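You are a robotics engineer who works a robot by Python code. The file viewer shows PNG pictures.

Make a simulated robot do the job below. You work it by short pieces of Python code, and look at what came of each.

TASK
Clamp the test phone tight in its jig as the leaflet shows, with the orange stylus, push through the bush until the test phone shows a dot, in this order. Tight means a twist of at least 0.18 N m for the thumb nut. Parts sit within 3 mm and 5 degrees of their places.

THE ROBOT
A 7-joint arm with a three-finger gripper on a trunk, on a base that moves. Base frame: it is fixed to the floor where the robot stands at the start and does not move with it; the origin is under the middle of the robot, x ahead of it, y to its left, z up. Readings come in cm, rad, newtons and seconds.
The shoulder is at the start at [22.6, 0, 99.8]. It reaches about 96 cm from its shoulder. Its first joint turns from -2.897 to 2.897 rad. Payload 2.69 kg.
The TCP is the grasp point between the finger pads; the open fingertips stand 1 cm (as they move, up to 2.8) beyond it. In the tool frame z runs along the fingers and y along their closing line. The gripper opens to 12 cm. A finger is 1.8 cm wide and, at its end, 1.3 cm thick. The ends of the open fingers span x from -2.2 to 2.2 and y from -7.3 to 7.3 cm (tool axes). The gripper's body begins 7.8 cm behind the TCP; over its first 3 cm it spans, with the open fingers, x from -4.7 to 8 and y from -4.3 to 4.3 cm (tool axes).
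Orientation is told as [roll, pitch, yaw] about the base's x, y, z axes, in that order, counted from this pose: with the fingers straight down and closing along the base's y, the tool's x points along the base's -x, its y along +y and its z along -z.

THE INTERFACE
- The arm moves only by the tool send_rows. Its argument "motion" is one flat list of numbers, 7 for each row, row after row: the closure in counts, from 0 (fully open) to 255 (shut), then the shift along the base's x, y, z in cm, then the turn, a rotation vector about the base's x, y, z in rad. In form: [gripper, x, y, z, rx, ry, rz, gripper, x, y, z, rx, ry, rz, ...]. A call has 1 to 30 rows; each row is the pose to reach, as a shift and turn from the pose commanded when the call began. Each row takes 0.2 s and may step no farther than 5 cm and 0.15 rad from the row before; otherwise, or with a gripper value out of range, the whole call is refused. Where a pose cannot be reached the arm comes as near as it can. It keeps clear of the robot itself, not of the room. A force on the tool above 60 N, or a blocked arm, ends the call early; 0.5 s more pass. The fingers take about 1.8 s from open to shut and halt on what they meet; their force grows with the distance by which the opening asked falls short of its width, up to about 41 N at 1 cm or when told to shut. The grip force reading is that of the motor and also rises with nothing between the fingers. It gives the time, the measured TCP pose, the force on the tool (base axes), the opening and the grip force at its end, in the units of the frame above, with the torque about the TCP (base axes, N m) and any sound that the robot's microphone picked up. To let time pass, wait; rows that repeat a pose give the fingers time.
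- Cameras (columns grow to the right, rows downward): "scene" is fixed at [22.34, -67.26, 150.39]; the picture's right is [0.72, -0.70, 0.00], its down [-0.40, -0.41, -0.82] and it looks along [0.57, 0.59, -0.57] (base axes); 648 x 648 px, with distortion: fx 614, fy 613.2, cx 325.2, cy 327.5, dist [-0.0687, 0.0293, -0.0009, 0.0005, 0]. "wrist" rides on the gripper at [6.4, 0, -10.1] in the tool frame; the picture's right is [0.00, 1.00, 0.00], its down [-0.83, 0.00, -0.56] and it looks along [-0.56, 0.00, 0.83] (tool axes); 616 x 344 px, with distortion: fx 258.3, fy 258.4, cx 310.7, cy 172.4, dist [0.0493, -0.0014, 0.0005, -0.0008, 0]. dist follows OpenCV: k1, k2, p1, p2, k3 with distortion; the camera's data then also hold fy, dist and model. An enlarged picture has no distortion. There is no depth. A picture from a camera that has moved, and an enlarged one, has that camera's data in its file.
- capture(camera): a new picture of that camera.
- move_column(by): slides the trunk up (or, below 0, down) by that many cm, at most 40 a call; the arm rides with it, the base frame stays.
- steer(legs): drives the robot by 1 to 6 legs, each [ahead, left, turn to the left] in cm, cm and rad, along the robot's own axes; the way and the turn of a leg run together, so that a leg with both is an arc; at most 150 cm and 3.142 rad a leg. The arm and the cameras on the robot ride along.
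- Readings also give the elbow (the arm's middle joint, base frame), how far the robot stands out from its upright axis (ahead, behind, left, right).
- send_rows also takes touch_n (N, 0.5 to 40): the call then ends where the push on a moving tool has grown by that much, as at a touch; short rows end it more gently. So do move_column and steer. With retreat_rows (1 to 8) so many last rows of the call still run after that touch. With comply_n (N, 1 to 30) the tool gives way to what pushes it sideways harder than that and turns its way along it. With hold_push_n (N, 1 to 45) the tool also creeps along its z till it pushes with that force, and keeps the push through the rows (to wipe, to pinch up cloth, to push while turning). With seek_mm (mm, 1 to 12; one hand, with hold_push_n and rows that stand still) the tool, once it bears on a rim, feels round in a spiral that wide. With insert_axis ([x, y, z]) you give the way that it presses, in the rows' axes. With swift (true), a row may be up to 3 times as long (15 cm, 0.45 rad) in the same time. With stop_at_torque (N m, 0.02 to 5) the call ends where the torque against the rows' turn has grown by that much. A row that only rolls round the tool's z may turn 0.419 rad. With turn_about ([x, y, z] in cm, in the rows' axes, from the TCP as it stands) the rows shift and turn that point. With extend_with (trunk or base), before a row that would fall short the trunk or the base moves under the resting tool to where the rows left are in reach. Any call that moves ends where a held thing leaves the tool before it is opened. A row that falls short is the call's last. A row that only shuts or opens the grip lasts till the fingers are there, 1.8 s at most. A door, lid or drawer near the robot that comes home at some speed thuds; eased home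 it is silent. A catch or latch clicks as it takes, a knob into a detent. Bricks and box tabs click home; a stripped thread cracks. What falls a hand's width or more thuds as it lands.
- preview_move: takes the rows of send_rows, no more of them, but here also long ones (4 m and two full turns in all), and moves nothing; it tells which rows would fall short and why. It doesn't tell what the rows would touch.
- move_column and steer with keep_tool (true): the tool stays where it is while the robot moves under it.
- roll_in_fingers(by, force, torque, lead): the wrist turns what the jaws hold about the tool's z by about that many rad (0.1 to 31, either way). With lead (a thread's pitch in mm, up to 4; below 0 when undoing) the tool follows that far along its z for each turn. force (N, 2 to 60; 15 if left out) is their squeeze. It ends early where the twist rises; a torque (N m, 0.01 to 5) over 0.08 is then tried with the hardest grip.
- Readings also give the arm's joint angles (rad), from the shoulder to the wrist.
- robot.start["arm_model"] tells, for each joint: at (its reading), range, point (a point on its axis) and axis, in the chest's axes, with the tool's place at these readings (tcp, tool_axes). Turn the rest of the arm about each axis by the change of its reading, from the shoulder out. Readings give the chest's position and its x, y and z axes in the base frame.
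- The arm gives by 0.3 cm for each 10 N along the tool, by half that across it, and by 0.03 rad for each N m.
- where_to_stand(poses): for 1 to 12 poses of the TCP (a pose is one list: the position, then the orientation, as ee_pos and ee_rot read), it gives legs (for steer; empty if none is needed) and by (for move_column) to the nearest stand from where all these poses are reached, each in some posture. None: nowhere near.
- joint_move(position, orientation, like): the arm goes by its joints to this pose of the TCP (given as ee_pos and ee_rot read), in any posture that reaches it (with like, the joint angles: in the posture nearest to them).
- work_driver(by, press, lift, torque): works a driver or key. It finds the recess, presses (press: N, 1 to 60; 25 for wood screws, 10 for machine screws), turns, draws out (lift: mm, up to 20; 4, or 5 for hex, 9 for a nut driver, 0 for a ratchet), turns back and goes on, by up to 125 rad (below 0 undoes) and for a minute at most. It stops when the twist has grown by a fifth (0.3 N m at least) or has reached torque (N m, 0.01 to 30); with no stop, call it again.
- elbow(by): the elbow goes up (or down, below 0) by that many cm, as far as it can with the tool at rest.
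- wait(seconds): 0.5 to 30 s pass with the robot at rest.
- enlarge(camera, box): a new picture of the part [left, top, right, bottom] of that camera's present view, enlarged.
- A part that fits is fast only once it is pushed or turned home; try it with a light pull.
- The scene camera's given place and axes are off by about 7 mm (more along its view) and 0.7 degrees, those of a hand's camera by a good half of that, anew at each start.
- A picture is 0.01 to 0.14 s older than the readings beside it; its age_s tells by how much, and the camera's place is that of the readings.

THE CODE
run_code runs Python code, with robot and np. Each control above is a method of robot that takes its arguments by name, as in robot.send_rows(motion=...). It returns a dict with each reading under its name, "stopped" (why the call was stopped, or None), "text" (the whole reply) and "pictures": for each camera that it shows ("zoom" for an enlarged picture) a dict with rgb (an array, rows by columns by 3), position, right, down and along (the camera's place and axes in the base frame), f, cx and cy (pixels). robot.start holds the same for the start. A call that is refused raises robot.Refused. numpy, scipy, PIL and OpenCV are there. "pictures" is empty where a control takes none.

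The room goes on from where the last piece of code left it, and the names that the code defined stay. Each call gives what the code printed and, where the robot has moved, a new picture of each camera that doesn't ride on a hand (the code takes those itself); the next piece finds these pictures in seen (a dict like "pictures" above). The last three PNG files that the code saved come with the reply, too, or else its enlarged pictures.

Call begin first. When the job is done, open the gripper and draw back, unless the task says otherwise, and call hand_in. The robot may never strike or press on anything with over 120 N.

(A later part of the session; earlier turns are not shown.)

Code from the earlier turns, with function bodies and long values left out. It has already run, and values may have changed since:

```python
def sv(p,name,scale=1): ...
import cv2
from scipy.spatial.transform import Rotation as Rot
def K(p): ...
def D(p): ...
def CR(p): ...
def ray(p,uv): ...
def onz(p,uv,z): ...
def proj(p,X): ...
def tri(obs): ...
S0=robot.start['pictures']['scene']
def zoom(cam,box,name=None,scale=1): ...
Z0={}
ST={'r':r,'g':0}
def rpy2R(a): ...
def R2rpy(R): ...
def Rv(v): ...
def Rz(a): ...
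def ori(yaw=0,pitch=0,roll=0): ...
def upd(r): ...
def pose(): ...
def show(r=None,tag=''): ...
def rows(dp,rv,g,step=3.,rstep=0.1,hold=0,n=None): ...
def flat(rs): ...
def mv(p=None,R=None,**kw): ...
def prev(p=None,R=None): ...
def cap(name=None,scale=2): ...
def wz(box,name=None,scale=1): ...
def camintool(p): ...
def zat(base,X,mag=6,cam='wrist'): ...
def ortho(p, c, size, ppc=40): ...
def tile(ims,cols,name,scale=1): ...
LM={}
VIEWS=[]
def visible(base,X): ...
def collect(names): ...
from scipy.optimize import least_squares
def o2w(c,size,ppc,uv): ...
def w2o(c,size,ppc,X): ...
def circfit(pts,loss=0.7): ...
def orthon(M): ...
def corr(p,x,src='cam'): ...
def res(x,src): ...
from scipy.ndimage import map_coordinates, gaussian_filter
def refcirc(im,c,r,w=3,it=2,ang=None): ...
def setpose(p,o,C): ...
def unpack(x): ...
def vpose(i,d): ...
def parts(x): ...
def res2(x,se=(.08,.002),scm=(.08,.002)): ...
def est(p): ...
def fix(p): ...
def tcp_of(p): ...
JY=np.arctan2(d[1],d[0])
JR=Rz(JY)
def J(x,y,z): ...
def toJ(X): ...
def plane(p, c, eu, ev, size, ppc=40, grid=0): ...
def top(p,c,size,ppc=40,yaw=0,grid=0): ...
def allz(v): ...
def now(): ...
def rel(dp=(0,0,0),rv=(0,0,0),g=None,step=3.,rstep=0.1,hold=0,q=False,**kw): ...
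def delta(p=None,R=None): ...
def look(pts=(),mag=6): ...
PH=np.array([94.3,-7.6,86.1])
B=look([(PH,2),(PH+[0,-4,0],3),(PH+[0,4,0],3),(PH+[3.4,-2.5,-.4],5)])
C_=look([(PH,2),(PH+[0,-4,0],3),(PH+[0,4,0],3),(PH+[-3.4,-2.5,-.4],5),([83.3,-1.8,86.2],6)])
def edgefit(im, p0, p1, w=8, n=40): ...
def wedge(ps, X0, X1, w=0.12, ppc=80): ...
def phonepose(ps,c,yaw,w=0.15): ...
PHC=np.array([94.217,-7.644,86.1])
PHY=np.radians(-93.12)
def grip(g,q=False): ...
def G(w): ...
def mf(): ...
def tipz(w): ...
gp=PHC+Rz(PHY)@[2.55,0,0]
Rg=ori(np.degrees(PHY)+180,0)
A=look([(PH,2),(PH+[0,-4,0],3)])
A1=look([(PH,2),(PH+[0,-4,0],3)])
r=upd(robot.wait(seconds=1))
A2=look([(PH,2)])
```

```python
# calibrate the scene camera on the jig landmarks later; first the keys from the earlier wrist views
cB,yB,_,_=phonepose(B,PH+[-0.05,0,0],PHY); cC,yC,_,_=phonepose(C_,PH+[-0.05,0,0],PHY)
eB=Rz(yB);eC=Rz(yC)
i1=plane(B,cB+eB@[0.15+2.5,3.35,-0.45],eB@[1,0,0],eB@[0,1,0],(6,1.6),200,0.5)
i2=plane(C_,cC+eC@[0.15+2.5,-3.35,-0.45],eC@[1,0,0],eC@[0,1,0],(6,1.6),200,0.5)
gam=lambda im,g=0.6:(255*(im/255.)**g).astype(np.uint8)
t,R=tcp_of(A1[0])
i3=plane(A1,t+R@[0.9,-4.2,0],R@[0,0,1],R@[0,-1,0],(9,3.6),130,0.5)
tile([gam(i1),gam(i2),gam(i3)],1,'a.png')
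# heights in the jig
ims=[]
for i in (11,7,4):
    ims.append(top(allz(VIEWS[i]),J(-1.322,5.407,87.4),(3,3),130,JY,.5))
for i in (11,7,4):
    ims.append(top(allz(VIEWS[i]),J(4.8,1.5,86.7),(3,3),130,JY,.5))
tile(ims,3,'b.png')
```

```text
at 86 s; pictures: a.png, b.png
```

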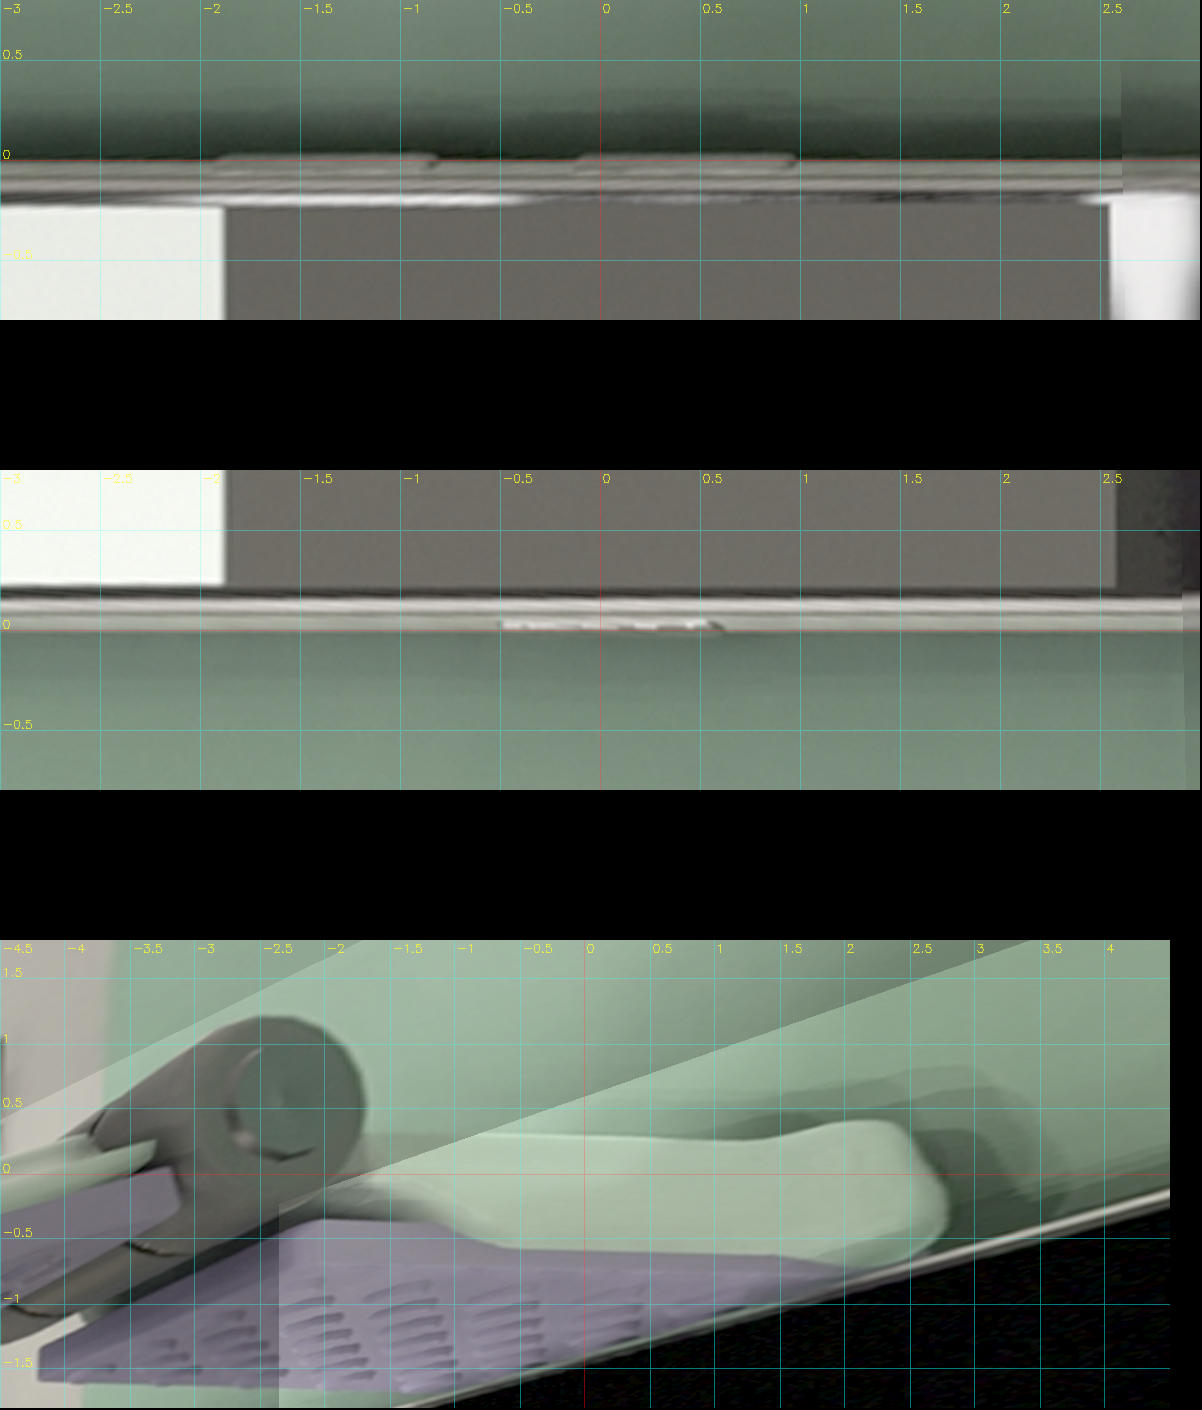

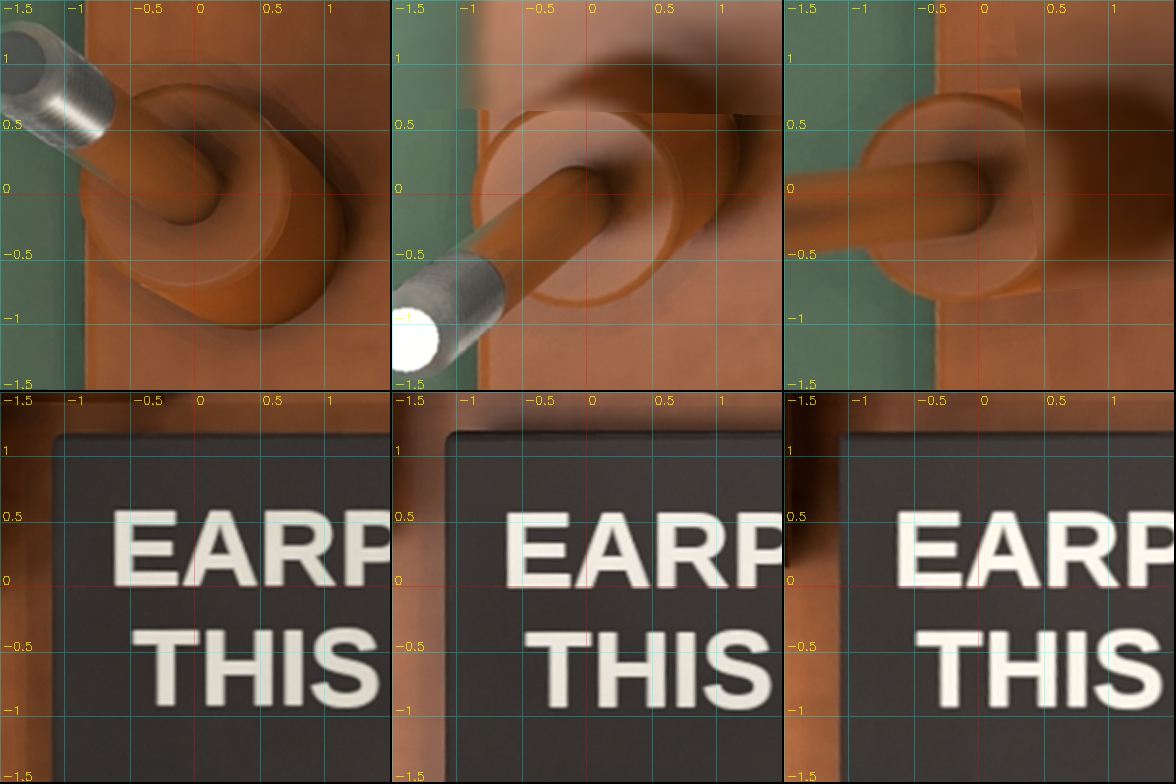

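```python
def phonepose2(ps,c,yaw,w=0.25):
    # c = body centre on the screen plane; uses the screen's top and bottom edge and the outline
    F=lambda x,y:c+Rz(yaw)@np.array([x,y,0.])
    t=wedge(ps,F(5.18,-2.5),F(5.18,2.5),w);b=wedge(ps,F(-5.48,-2.5),F(-5.48,2.5),w)
    l=wedge(ps,F(-5,3.3),F(-0.5,3.3),w);r_=wedge(ps,F(-5,-3.3),F(-0.5,-3.3),w)
    loc=lambda X:Rz(-yaw)@(X-c)
    return np.array([loc(x)[:2] for x in (*t,*b,*l,*r_)])
print(phonepose2(A2,PHC,PHY))
e=Rz(PHY)@[1,0,0]
t,R=tcp_of(A2[0]); print('c now',(t-PHC)@e)
rel(e*2.3,step=0.6,hold=1)
A3=look([(PH+[0,-3,0],2)]); print(phonepose2(A3,PHC,PHY)); t,R=tcp_of(A3[0]); print('c now',Rz(-PHY)@(t-PHC))
sv(A3[0],'a.png',2); zoom('scene',[335,270,445,380],'b.png')
```

```text
[[ 5.105 -2.5  ]
 [ 5.079  2.5  ]
 [-5.516 -2.5  ]
 [-5.533  2.5  ]
 [-5.     3.256]
 [-0.5    3.263]
 [-5.    -3.298]
 [-0.5   -3.276]]
c now 2.344556181564855
 t 87.0 p [93.97, -12.25, 87.8] rot [ 0.23  0.   86.97] F [0.4, -0.6, 1.2] T [0.03, 0.05, -0.02] w 8.17 gf 0.2 
   > joints allow a turn about the tool's z of: [2.094, -4.014]
   meas-cmd [-0.073  0.037 -0.05 ]
  est tcp [ 93.933 -12.283  87.852] [ 0.151  0.001 86.971] est-cmd [-0.11   0.004  0.002] [0.007 0.15  0.091]
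[[ 5.103 -2.5  ]
 [ 5.088  2.5  ]
 [-5.438 -2.5  ]
 [-5.515  2.5  ]
 [-5.     3.335]
 [-0.5    3.336]
 [-5.    -3.226]
 [-0.5   -3.208]]
c now [ 4.647 -0.032  1.752]
at 87 s; pictures: scene, a.png, b.png
```

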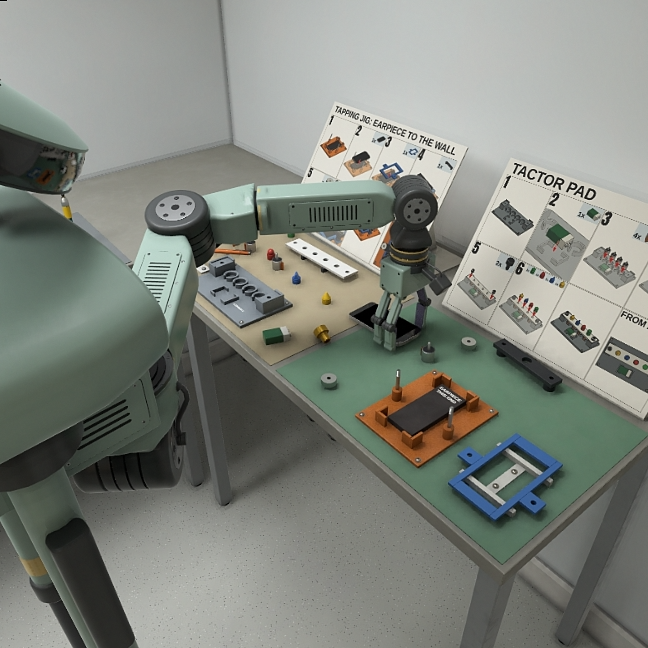

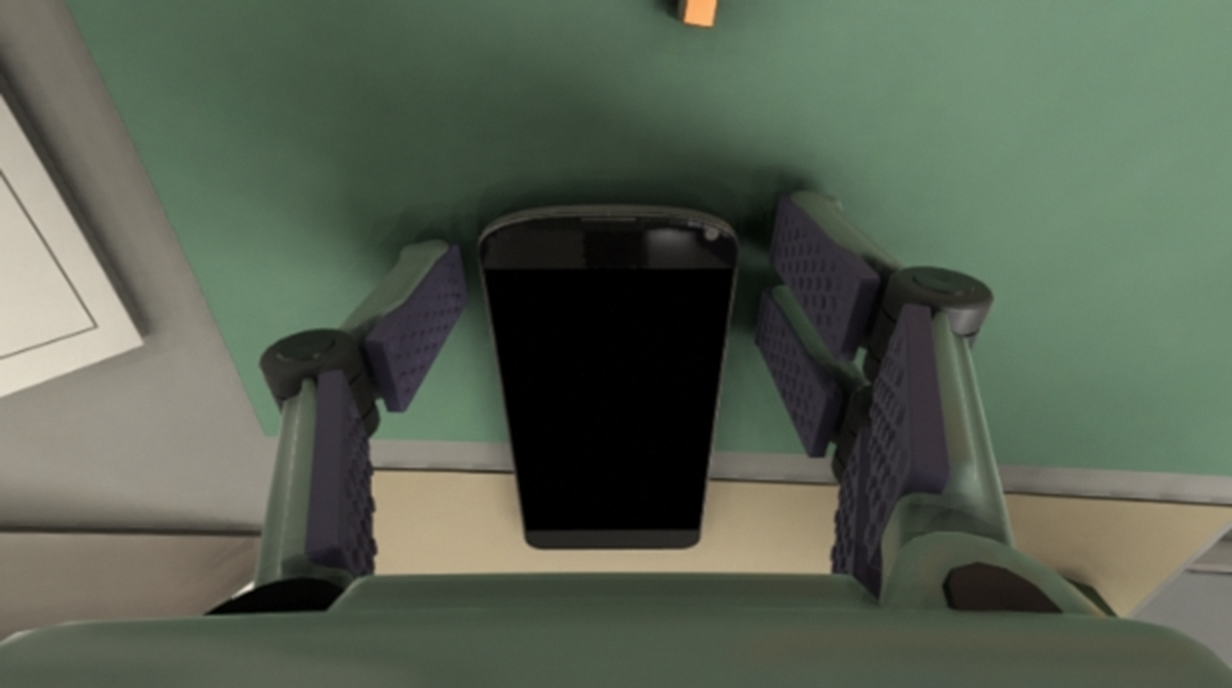

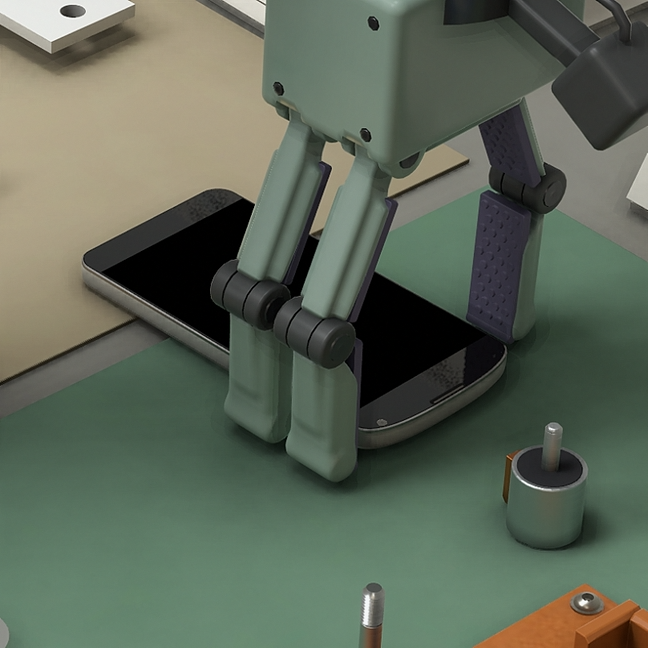

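```python
rel([0.08,0,0],q=True); grip(G(7.2),True)
r=upd(robot.send_rows(motion=flat([[G(6.3),0,0,0,0,0,0],[G(8.2),0,0,0,0,0,0]]))); ST['g']=G(8.2); show(r)
r=upd(robot.wait(seconds=1)); show(r)
A4=look([(PH+[0,-3,0],2)]); sv(A4[0],'a.png',2); zoom('scene',[335,270,445,380],'b.png')
```

```text
t 89.7 p [94.26, -12.16, 87.83] rot [ 0.23  0.   86.97] F [-0.3, 0.4, -0.4] T [0.01, 0.01, -0.01] w 8.16 gf 0.0 
   > mean force: [0.02, -0.11, -0.07]
   > joints allow a turn about the tool's z of: [2.094, -4.014]
   > heard: click
 t 90.7 p [94.26, -12.16, 87.83] rot [ 0.23  0.   86.97] F [-0.7, 0.8, -0.5] T [-0.01, -0.01, -0.02] w 8.16 gf 0.1 
   > mean force: [-0.22, 0.1, -0.03]
  est tcp [ 94.149 -12.201  87.854] [ 0.222  0.025 87.023] est-cmd [0.026 0.086 0.004] [-0.013  0.223  0.143]
at 91 s; pictures: scene, a.png, b.png
```

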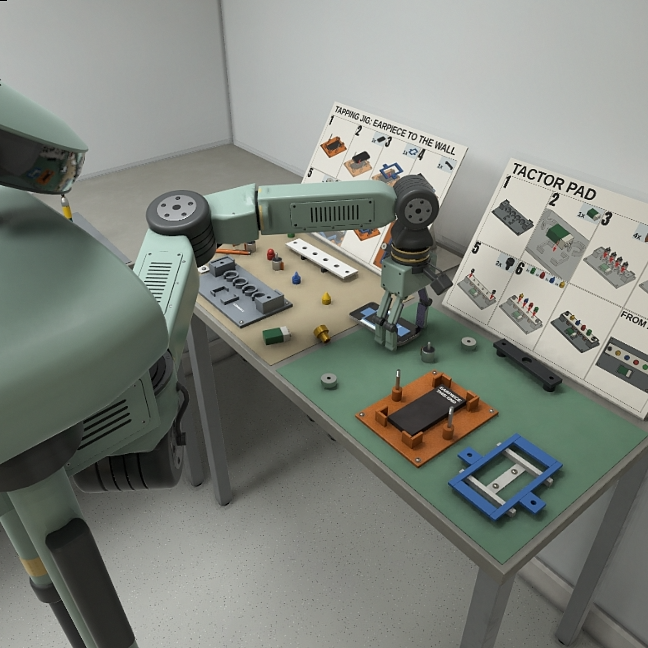

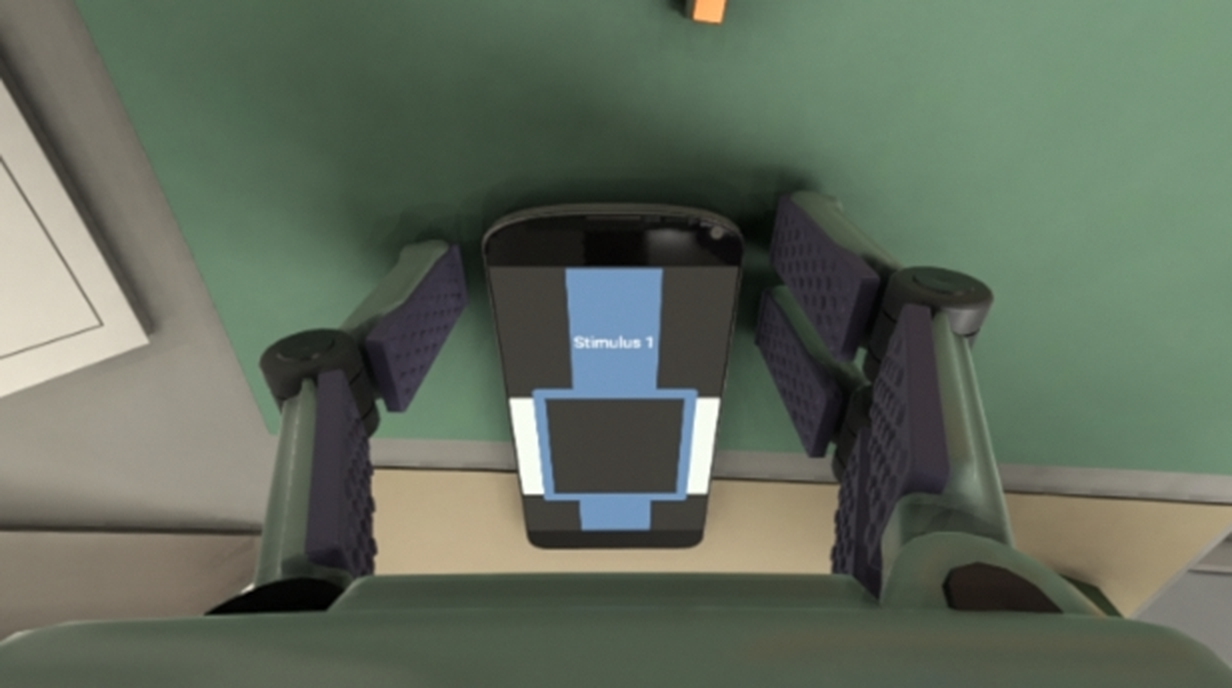

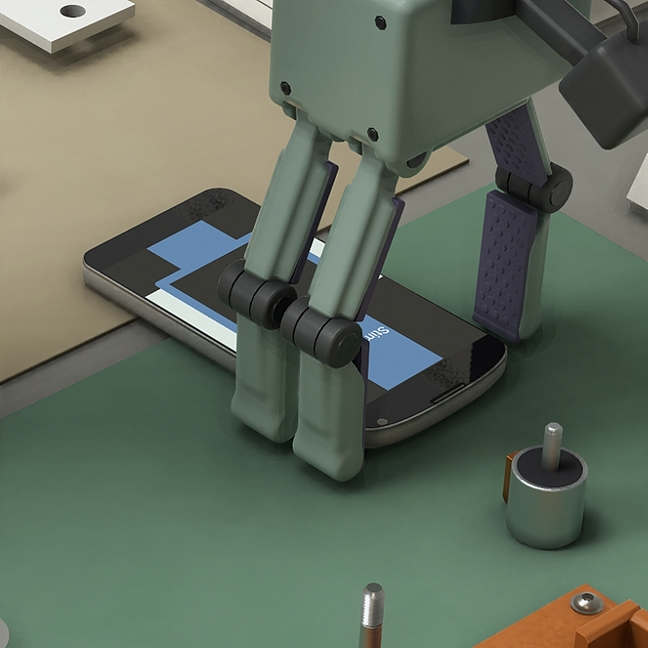

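```python
def phone_c(ps,c,yaw,w=0.15):
    e=Rz(yaw)@[1,0,0]
    cc,yw,ln,wd=phonepose(ps,c-0.15*e,yaw,w); return cc+0.15*(Rz(yw)@[1,0,0]),yw,ln,wd
rel(-e*6.05+[-0.05,0,0.2],step=1.0,hold=1,q=True)
A5=look([(PH+[0,0,0],2),(PH+[0,-4,0],3)])
c,yw,ln,wd=phone_c(A5,PHC,PHY); t,R=tcp_of(A5[0]); print(c,np.degrees(yw),ln,wd,'tcp in phone',Rz(-yw)@(t-c))
sv(A5[0],'a.png',2)
```

```text
est tcp [94.217 -6.239 88.006] [ 0.185  0.04  86.965] est-cmd [-0.185  0.007 -0.044] [-0.03   0.187  0.085]
[94.229 -7.439 86.1  ] -93.00314609748347 10.361634877936783 2.51389857263425 tcp in phone [-1.197 -0.075  1.906]
at 93 s; pictures: scene, a.png
```

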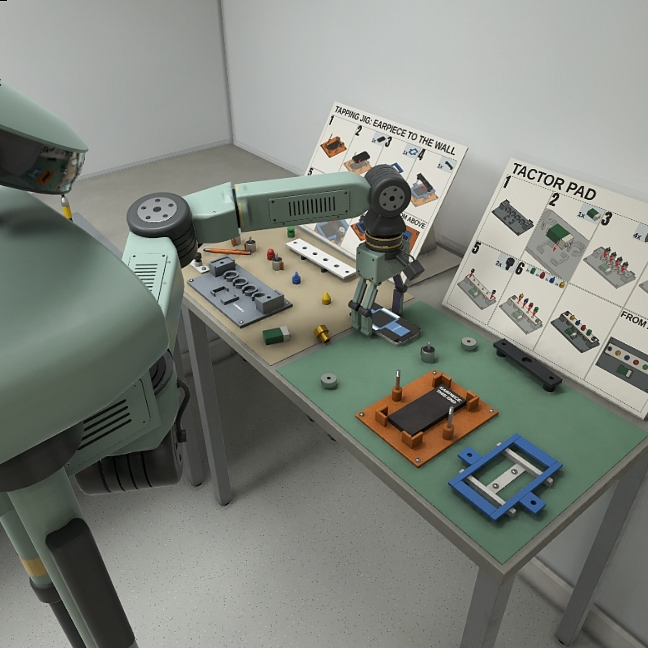

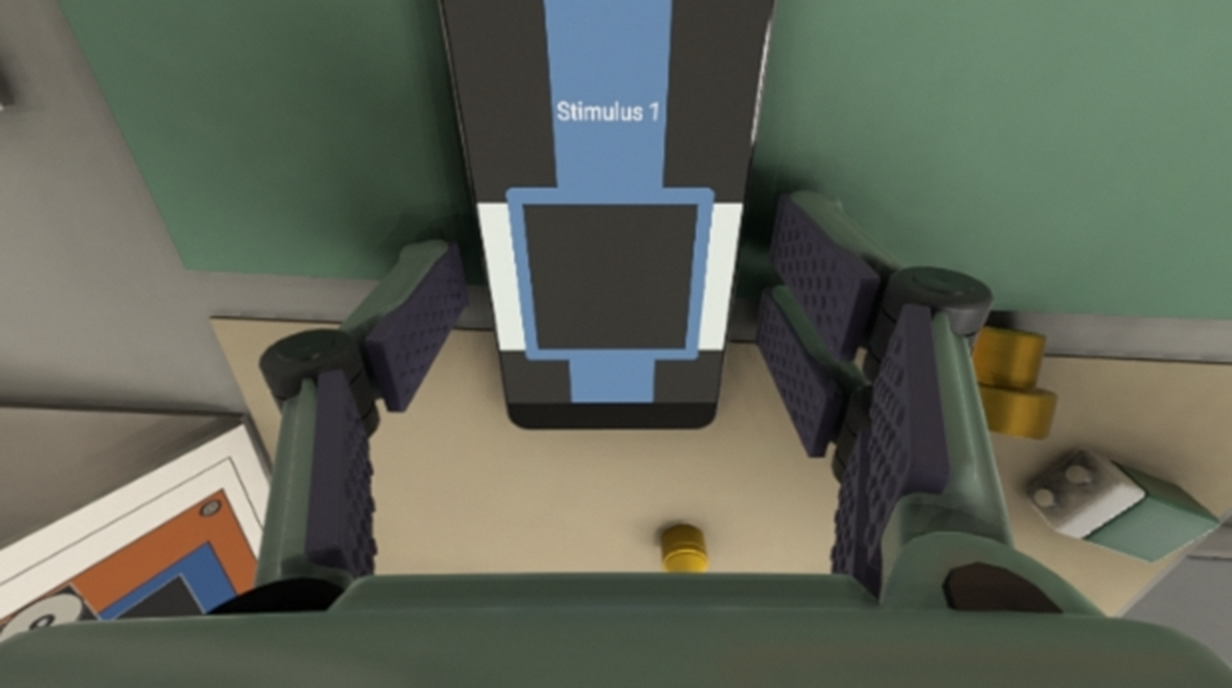

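```python
def isect(a,b):
    d1=(a[1]-a[0])[:2];d2=(b[1]-b[0])[:2];s_=np.linalg.solve(np.c_[d1,-d2],(b[0]-a[0])[:2]);return a[0]+(a[1]-a[0])*s_[0]
def square(ps,c,yaw,w=0.16,h=2.135):
    for it in range(2):
        F=lambda x,y:c+Rz(yaw)@np.array([x,y,0.])
        E=[wedge(ps,F(h,-1.8),F(h,1.8),w),wedge(ps,F(-1.8,h),F(1.8,h),w),wedge(ps,F(-h,-1.8),F(-h,1.8),w),wedge(ps,F(-1.8,-h),F(1.8,-h),w)]
        Cn=np.array([isect(E[i],E[(i+1)%4]) for i in range(4)]) # (+,+),(-,+),(-,-),(+,-)
        c=Cn.mean(0);d=Cn[0]+Cn[3]-Cn[1]-Cn[2];d2=Cn[0]+Cn[1]-Cn[2]-Cn[3]
        yaw=np.angle(np.exp(1j*np.arctan2(d[1],d[0]))+np.exp(1j*(np.arctan2(d2[1],d2[0])-np.pi/2)));w=0.08
    return c,yaw,np.array([np.linalg.norm(Cn[i]-Cn[(i+1)%4]) for i in range(4)]),Cn
sq=square(A5,PHC-1.32*e+[0,0.1,0],PHY); print(sq[:3])
rel([0.05,0.03,0.03],q=True)
grip(G(7.1),True); grip(G(6.15)); 
A6=look([(PH+[0,1,0],2)]); sq=square(A6,sq[0],sq[1]); t,R=tcp_of(A6[0]); print(sq[:3],R.T@(sq[0]-t))
r=rel([0,0,1.5],step=0.4,hold=3)
A7=look([(PH+[0,1,1.5],2)]); t7,R7=tcp_of(A7[0]); sq7=square(A7,t7+R7@R.T@(sq[0]-t),sq[1]); print(sq7[:3],R7.T@(sq7[0]-t7))
sv(A7[0],'a.png',2); zoom('scene',[335,270,445,380],'b.png')
```

```text
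(array([94.294, -6.205, 86.1  ]), np.float64(-1.6230313063391413), array([4.256, 4.285, 4.255, 4.291]))
 t 95.6 p [94.31, -6.17, 88.15] rot [ 0.23  0.06 86.97] F [0.3, -0.3, 0.7] T [0.03, -0.02, 0.0] w 6.66 gf 19.4 
   > mean force: [-0.08, 0.15, 0.16]
   > joints allow a turn about the tool's z of: [1.92, -4.189]
  est tcp [94.343 -6.139 88.116] [ 0.163  0.041 86.989] est-cmd [-0.109  0.076  0.036] [-0.032  0.165  0.109]
(array([94.314, -6.189, 86.1  ]), np.float64(-1.6207669927681985), array([4.276, 4.295, 4.265, 4.3  ])) [0.05  0.021 2.016]
 t 97.1 p [94.49, -6.14, 89.47] rot [ 0.23  0.   86.97] F [0.4, -0.2, -1.0] T [0.03, -0.01, 0.0] w 6.66 gf 19.1 
   > mean force: [-0.03, 0.06, -1.29]
   > joints allow a turn about the tool's z of: [1.92, -4.189]
   meas-cmd [ 0.038  0.076 -0.11 ]
  est tcp [94.459 -6.135 89.44 ] [ 0.18   0.017 86.956] est-cmd [ 0.007  0.081 -0.14 ] [-0.007  0.181  0.076]
(array([94.429, -6.185, 87.424]), np.float64(-1.6222990510922612), array([4.266, 4.296, 4.269, 4.298])) [0.051 0.02  2.016]
at 97 s; pictures: scene, a.png, b.png
```

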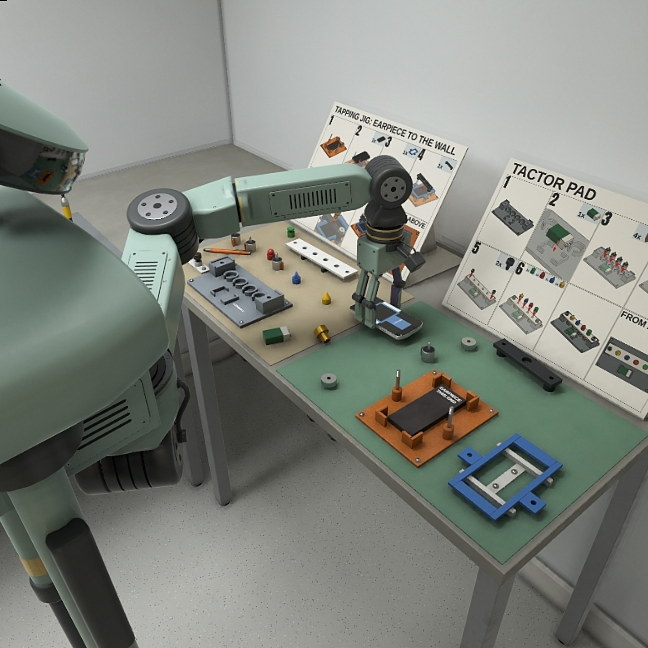

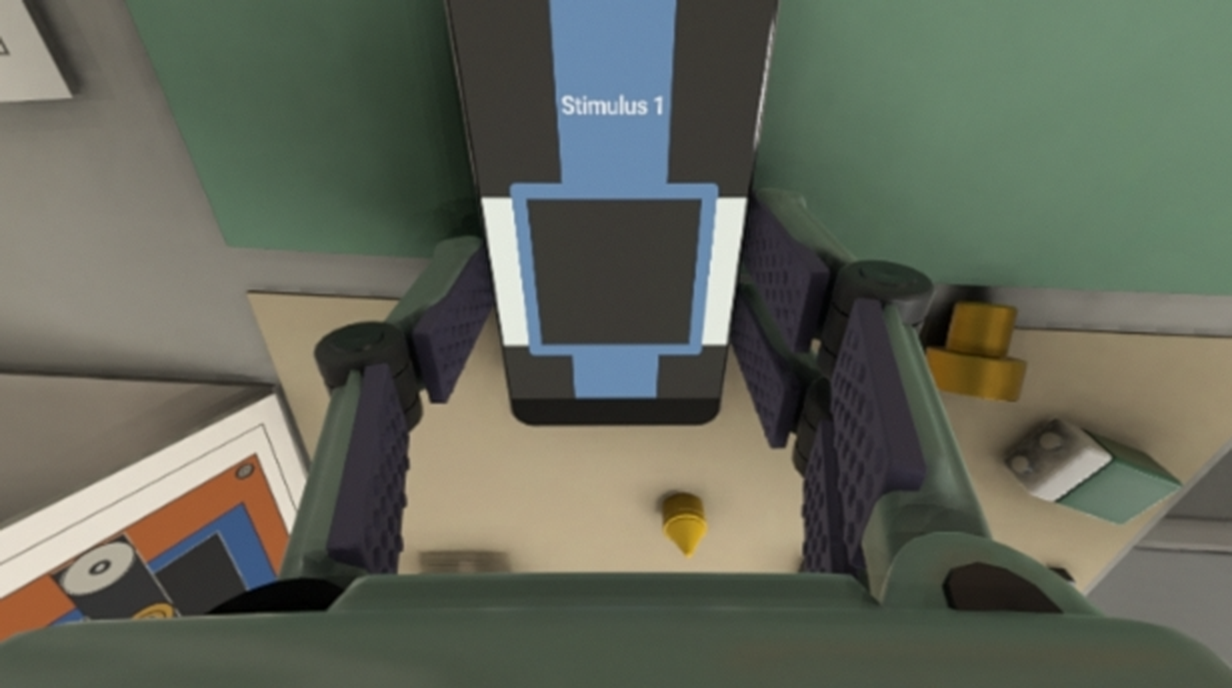

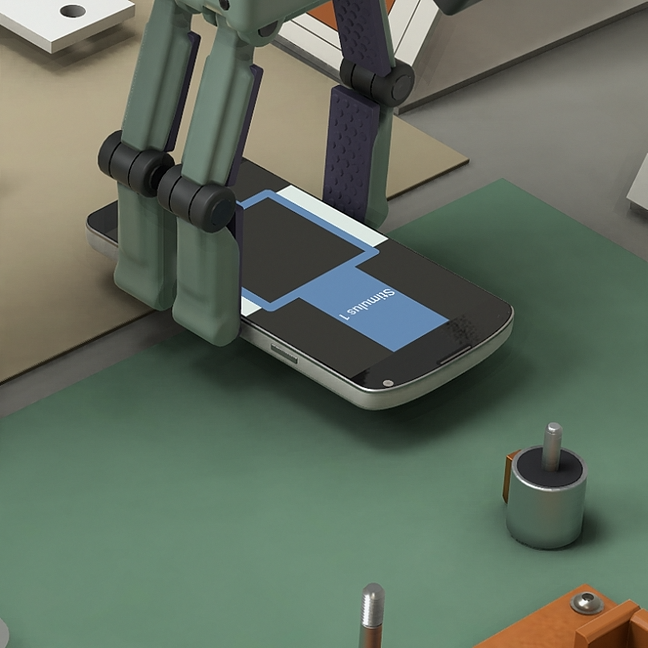

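```python
SQT=R7.T@(sq7[0]-t7); SQY=sq7[1]-R2rpy(R7)[2]; print(SQT,np.degrees(SQY))
def washer(p,n):
    c=LM[n]; im=ortho(p,c,(1.8,1.8),60)
    f=im.astype(float); sat=(f[...,0]-f[...,2])/(f[...,0]+5); orange=(sat>0.5)&(f[...,0]>f[...,1]*1.35)
    m=(~orange).astype(np.uint8); m=cv2.morphologyEx(m,cv2.MORPH_CLOSE,np.ones((3,3)))
    cs,_=cv2.findContours(m,cv2.RETR_LIST,cv2.CHAIN_APPROX_NONE); best=None
    for ct in cs:
        a=cv2.contourArea(ct)
        if 1500<a<3500:
            x,e_=circfit(ct[:,0,:])
            if e_<1 and 25<x[2]<32 and(best is None or x[2]>best[2]): best=x
    if best is None: return None
    return proj(p,o2w(c,(1.8,1.8),60,best[:2]))
def locjig(ps,extra=()):
    # refines the camera pose of a look() by the jig's washers
    b=ps[0]; obs=list(extra)
    for n in ['sNL','sNR','sFL','sFR']:
        if visible(b,LM[n]):
            z=setpose(zat(b,LM[n]),b['position'],CR(b).T); uv=washer(z,n)
            if uv is not None: obs.append((n,z,uv))
    o0=b['position'];C0=CR(b).T
    def f(x):
        out=list(x[:3]/0.06)+list(x[3:]/0.0008)
        for n,z,uv in obs:
            q=setpose(z,o0+x[:3],Rv(x[3:])@C0); out+=list((proj(q,LM[n])-uv)/z['f']*np.linalg.norm(LM[n]-o0)/0.01)
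        return out
    s_=least_squares(f,np.zeros(6),x_scale=[.05]*3+[.001]*3)
    print('  locjig',[o[0] for o in obs],s_.x[:3],np.degrees(s_.x[3:]),'res',np.round(s_.fun[6:]*0.01,3))
    return [setpose(p,o0+s_.x[:3],Rv(s_.x[3:])@C0) for p in ps]
rel([0,0,8],step=1.5,q=True)
Rj=ori(np.degrees(JY-SQY),0); print(np.degrees(R2rpy(Rj)))
tg=J(-1.32,0,97.5)-Rj@SQT*[1,1,0]
mv(tg,Rj,step=1.5,rstep=0.08,q=True)
mv([tg[0],tg[1],95],Rj,step=1,hold=2)
A8=locjig(look([(J(-1.32,0,93),2)])); t,R=tcp_of(A8[0]); sq=square(A8,t+R@SQT,JY); print(toJ(sq[0]),np.degrees(sq[1]-JY),sq[2],np.degrees(R2rpy(R)))
sv(A8[0],'a.png',2); zoom('scene',[350,320,505,475],'b.png')
```

```text
[0.051 0.02  2.016] -179.90654709603862
[  0.      0.    173.749]
 t 104.0 p [79.18, -27.8, 94.94] rot [  0.4   -0.46 173.32] F [-0.6, 0.2, -1.6] T [0.02, 0.02, -0.04] w 6.66 gf 19.1 
   > mean force: [0.21, -0.2, -2.22]
   > joints allow a turn about the tool's z of: [4.189, -1.92]
   meas-cmd [ 0.002  0.118 -0.06 ]
  est tcp [ 79.118 -27.863  94.917] [  0.42   -0.49  173.402] est-cmd [-0.06   0.055 -0.083] [-0.363  0.534 -0.345]
  locjig [] [0. 0. 0.] [0. 0. 0.] res []
[-1.406  0.032 92.901] -0.3570428064042209 [4.292 4.303 4.292 4.292] [  0.42   -0.49  173.402]
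at 104 s; pictures: scene, a.png, b.png
```

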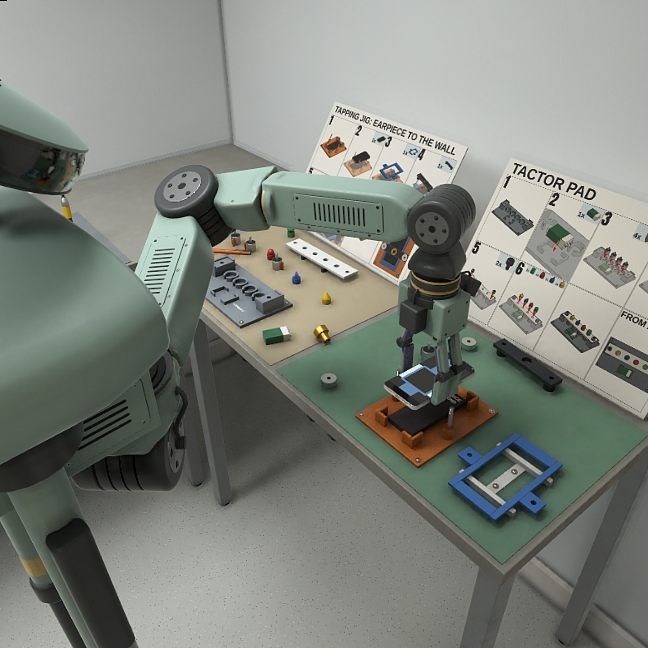

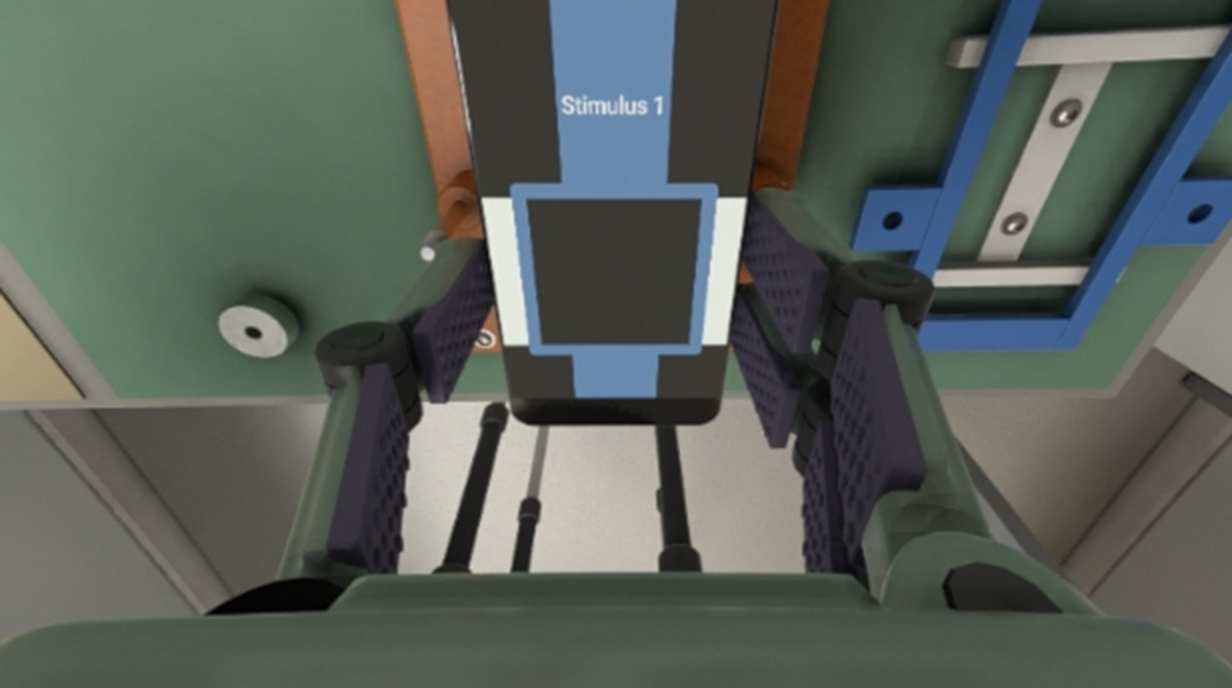

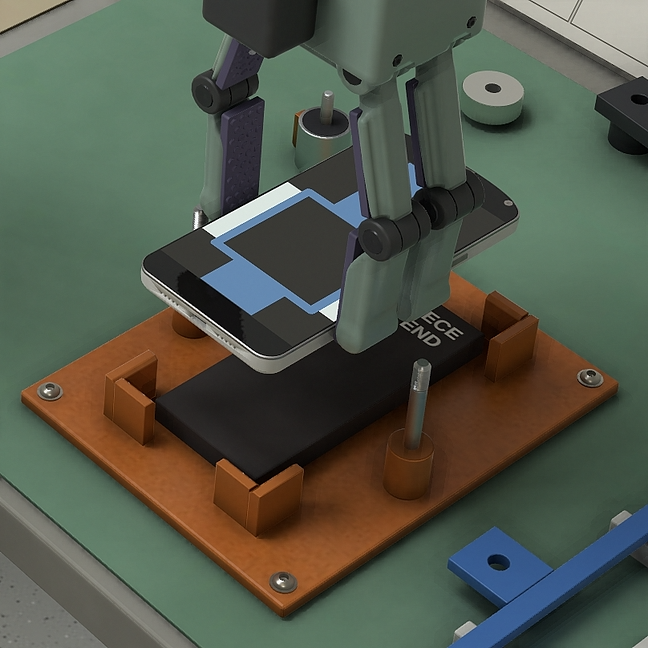

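```python
def circ_lm(p,X,r,w=0.06,search=0.25,ppc=60,dark=None):
    sz=2*(r+search+w)+0.2; im=ortho(p,X,(sz,sz),ppc); c0=np.array([(im.shape[1]-1)/2,(im.shape[0]-1)/2])
    g=gaussian_filter(im.astype(float),(1,1,0)); an=np.linspace(0,2*np.pi,48,endpoint=False); dd=np.c_[np.cos(an),np.sin(an)]
    S=np.arange(-search*ppc,search*ppc+.1,1.); cx,cy=np.meshgrid(S,S); C=c0+np.stack([cx,cy],-1).reshape(-1,2)
    def samp(rr):
        P=C[:,None,:]+dd[None]*rr; return np.stack([map_coordinates(g[...,k],[P[...,1],P[...,0]],order=1,mode='nearest') for k in range(3)],-1)
    sc=np.sqrt(np.linalg.norm(samp(r*ppc+1.5)-samp(r*ppc-1.5),axis=-1)).mean(1)
    c,rr,e_=refcirc(im,C[sc.argmax()],r*ppc,w*ppc)
    return o2w(X,(sz,sz),ppc,c),rr/ppc,e_/ppc
# scene camera
so=[]
for n in ['sNL','sNR','sFL','sFR','postL','postR','nut1']:
    pass
ZJ=Z0['jig']
man={'postL':(302,156),'postR':(631,388)}
obs=[]
for n,uv in [('sNL',(75,432)),('sNR',(424,716)),('sFL',(526,172)),('sFR',(883,411)),('postL',(302,156)),('postR',(631,388))]:
    obs.append((n,ZJ,(np.array(uv)+.5)/1.5-.5))
def fitscene(obs):
    def f(x):
        out=list(x[:3]/0.7)+list(x[3:]/0.012)
        for n,z,uv in obs: out+=list((proj(corr(z,x),LM[n])-uv)/z['f']*np.linalg.norm(LM[n]-z['position'])/0.01)
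        return out
    s_=least_squares(f,np.zeros(6),x_scale=[.5]*3+[.01]*3,loss='soft_l1',f_scale=2); print(s_.x,np.round(s_.fun[6:]*.01,3)); return s_.x
XS=fitscene(obs)
obs=[]
for n,z,r_ in [('sNL',ZJ,.47),('sNR',ZJ,.47),('sFL',ZJ,.47),('sFR',ZJ,.47),('postL',ZJ,.2),('postR',ZJ,.2),('nut1',Z0['bush'],.33)]:
    q=corr(z,XS); X,rr,e_=circ_lm(q,LM[n],r_,search=0.1 if n!='nut1' else 0.3); print(n,X-LM[n],rr,e_); obs.append((n,z,proj(q,X)))
XS=fitscene(obs)
def sz(box,name=None,scale=1): return corr(zoom('scene',box,name,scale),XS)
def szat(X,half=55,name=None,scale=1):
    u,v=proj(corr(S0,XS),X); return sz([u-half,v-half,u+half,v+half],name,scale)
for n,r_ in [('nut1',.33),('postL',.2)]:
    z=setpose(zat(A8[0],LM[n]),A8[0]['position'],CR(A8[0]).T); X,rr,e_=circ_lm(z,LM[n],r_); print(n,JR.T@(X-LM[n]),rr,e_)
```

```text
[-0.609  0.158 -0.862 -0.    -0.003  0.014] [ 0.002  0.01  -0.005  0.001  0.013  0.002 -0.016 -0.002 -0.007 -0.013  0.015  0.001]
sNL [0.081 0.077 0.   ] 0.4713155994054997 0.005365051091012477
sNR [0.017 0.007 0.   ] 0.4511870030045862 0.0075562168343327706
sFL [0.063 0.054 0.   ] 0.47099427946364725 0.004525562909600112
sFR [0.049 0.017 0.   ] 0.4712138871294611 0.004918136815971863
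postL [0.053 0.042 0.   ] 0.2000987635672535 0.0037884426875366786
postR [0.056 0.01  0.   ] 0.20060303973332294 0.003125783059303015
nut1 [0.058 0.095 0.   ] 0.3372418810791362 0.003422453091765624
[-0.785  0.101 -0.685 -0.002 -0.001  0.012] [-0.009  0.028  0.002 -0.01   0.002 -0.003 -0.002  0.003  0.006 -0.01  -0.002  0.004  0.003 -0.002]
nut1 [ 0.037 -0.061  0.   ] 0.33416158769200976 0.0019213149456567121
postL [ 0.017 -0.026  0.   ] 0.19600356709736655 0.003154278779863029
at 104 s; pictures: 294_zoom.png, 295_zoom.png
```

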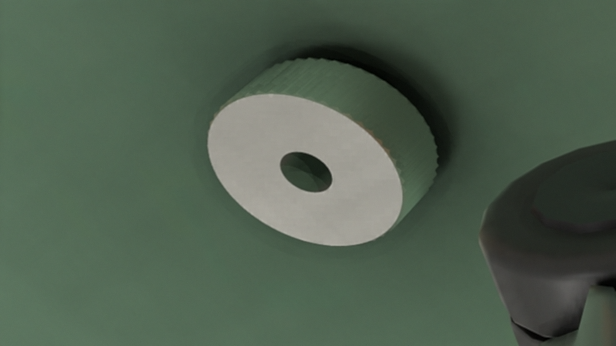

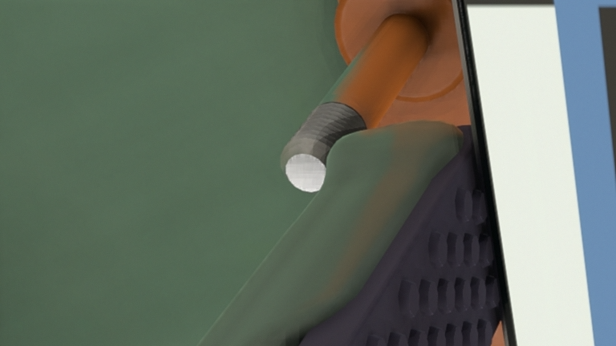

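```python
LR={'sNL':.47,'sNR':.47,'sFL':.47,'sFR':.47,'postL':.2,'postR':.2,'nut1':.335}
def locjig(ps,use=None,dbg=None):
    b=ps[0]; obs=[];ims=[]
    for n in (use or LR):
        if visible(b,LM[n]):
            z=setpose(zat(b,LM[n]),b['position'],CR(b).T)
            try: X,rr,e_=circ_lm(z,LM[n],LR[n])
            except Exception as ex: continue
            ok=abs(rr-LR[n])<0.025 and e_<0.007
            if ok: obs.append((n,z,proj(z,X)))
            ims.append(ortho(z,X,(2,2),60))
    if dbg: tile(ims,8,dbg)
    o0=b['position'];C0=CR(b).T
    def f(x):
        out=list(x[:3]/0.06)+list(x[3:]/0.0008)
        for n,z,uv in obs:
            q=setpose(z,o0+x[:3],Rv(x[3:])@C0); out+=list((proj(q,LM[n])-uv)/z['f']*np.linalg.norm(LM[n]-o0)/0.01)
        return out
    s_=least_squares(f,np.zeros(6),x_scale=[.05]*3+[.001]*3,loss='soft_l1',f_scale=2)
    print('  locjig',[o[0] for o in obs],s_.x[:3],np.degrees(s_.x[3:]),'res',np.round(s_.fun[6:]*0.01,3))
    return [setpose(p,o0+s_.x[:3],Rv(s_.x[3:])@C0) for p in ps]
def correct(t,R,pt,Rt,**kw):
    return rel(np.array(pt)-t,Rot.from_matrix(Rt@R.T).as_rotvec(),**kw)
def phone_state():
    A=locjig(look([(ST['cmd'][0]-[0,0,2],2)]),['nut1','postL','sNL','sNR']); t,R=tcp_of(A[0]); sq=square(A,t+R@SQT,JY)
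    zs=szat(t-[0,0,3],60); sqs=square([zs],t+R@SQT,JY)
    print('wrist',toJ(sq[0]),round(np.degrees(sq[1]-JY),2),'scene',toJ(sqs[0]),round(np.degrees(sqs[1]-JY),2),sqs[2],np.degrees(R2rpy(R)))
    return A,t,R,zs
t,R=tcp_of(A8[0])
tgt=lambda z:J(-1.32,0,z)-Rj@SQT*[1,1,0]
correct(t,R,tgt(94.6),Rj,hold=1,q=True)
A,t,R,zs=phone_state()
correct(t,R,tgt(92.3),Rj,step=0.4,touch_n=3,hold=1)
A,t,R,zs=phone_state()
sv(A[0],'a.png',2);sv(zs,'b.png',1.4)
```

```text
est tcp [ 79.22  -28.048  94.553] [ -0.131   0.417 173.927] est-cmd [-0.018 -0.075 -0.13 ] [-0.277  0.106 -0.167]
  locjig ['nut1', 'postL', 'sNL'] [-0.049  0.099  0.002] [ 0.015  0.027 -0.017] res [ 0.003 -0.002  0.004 -0.005 -0.011  0.009]
wrist [-1.313 -0.019 92.543] 0.23 scene [-1.224  0.004 92.543] -0.03 [4.298 4.291 4.302 4.379] [ -0.143   0.388 173.91 ]
 t 106.1 p [79.14, -27.97, 92.46] rot [ -0.06  -0.4  173.95] F [0.8, -0.7, -1.2] T [-0.03, 0.01, 0.0] w 6.66 gf 19.3 
   > joints allow a turn about the tool's z of: [4.189, -1.92]
   meas-cmd [-0.11  -0.024  0.036]
  est tcp [ 79.116 -28.037  92.4  ] [  0.003  -0.309 173.927] est-cmd [-0.133 -0.09  -0.025] [-0.233  0.441 -0.004]
  locjig ['nut1', 'postL'] [ 0.059  0.064 -0.   ] [ 0.003 -0.011 -0.015] res [-0.    -0.002 -0.001  0.001]
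wrist [-1.326 -0.05  90.382] 0.25 scene [-1.289  0.004 90.382] -0.01 [4.25  4.306 4.247 4.292] [ -0.002  -0.298 173.913]
at 106 s; pictures: scene, a.png, b.png
```

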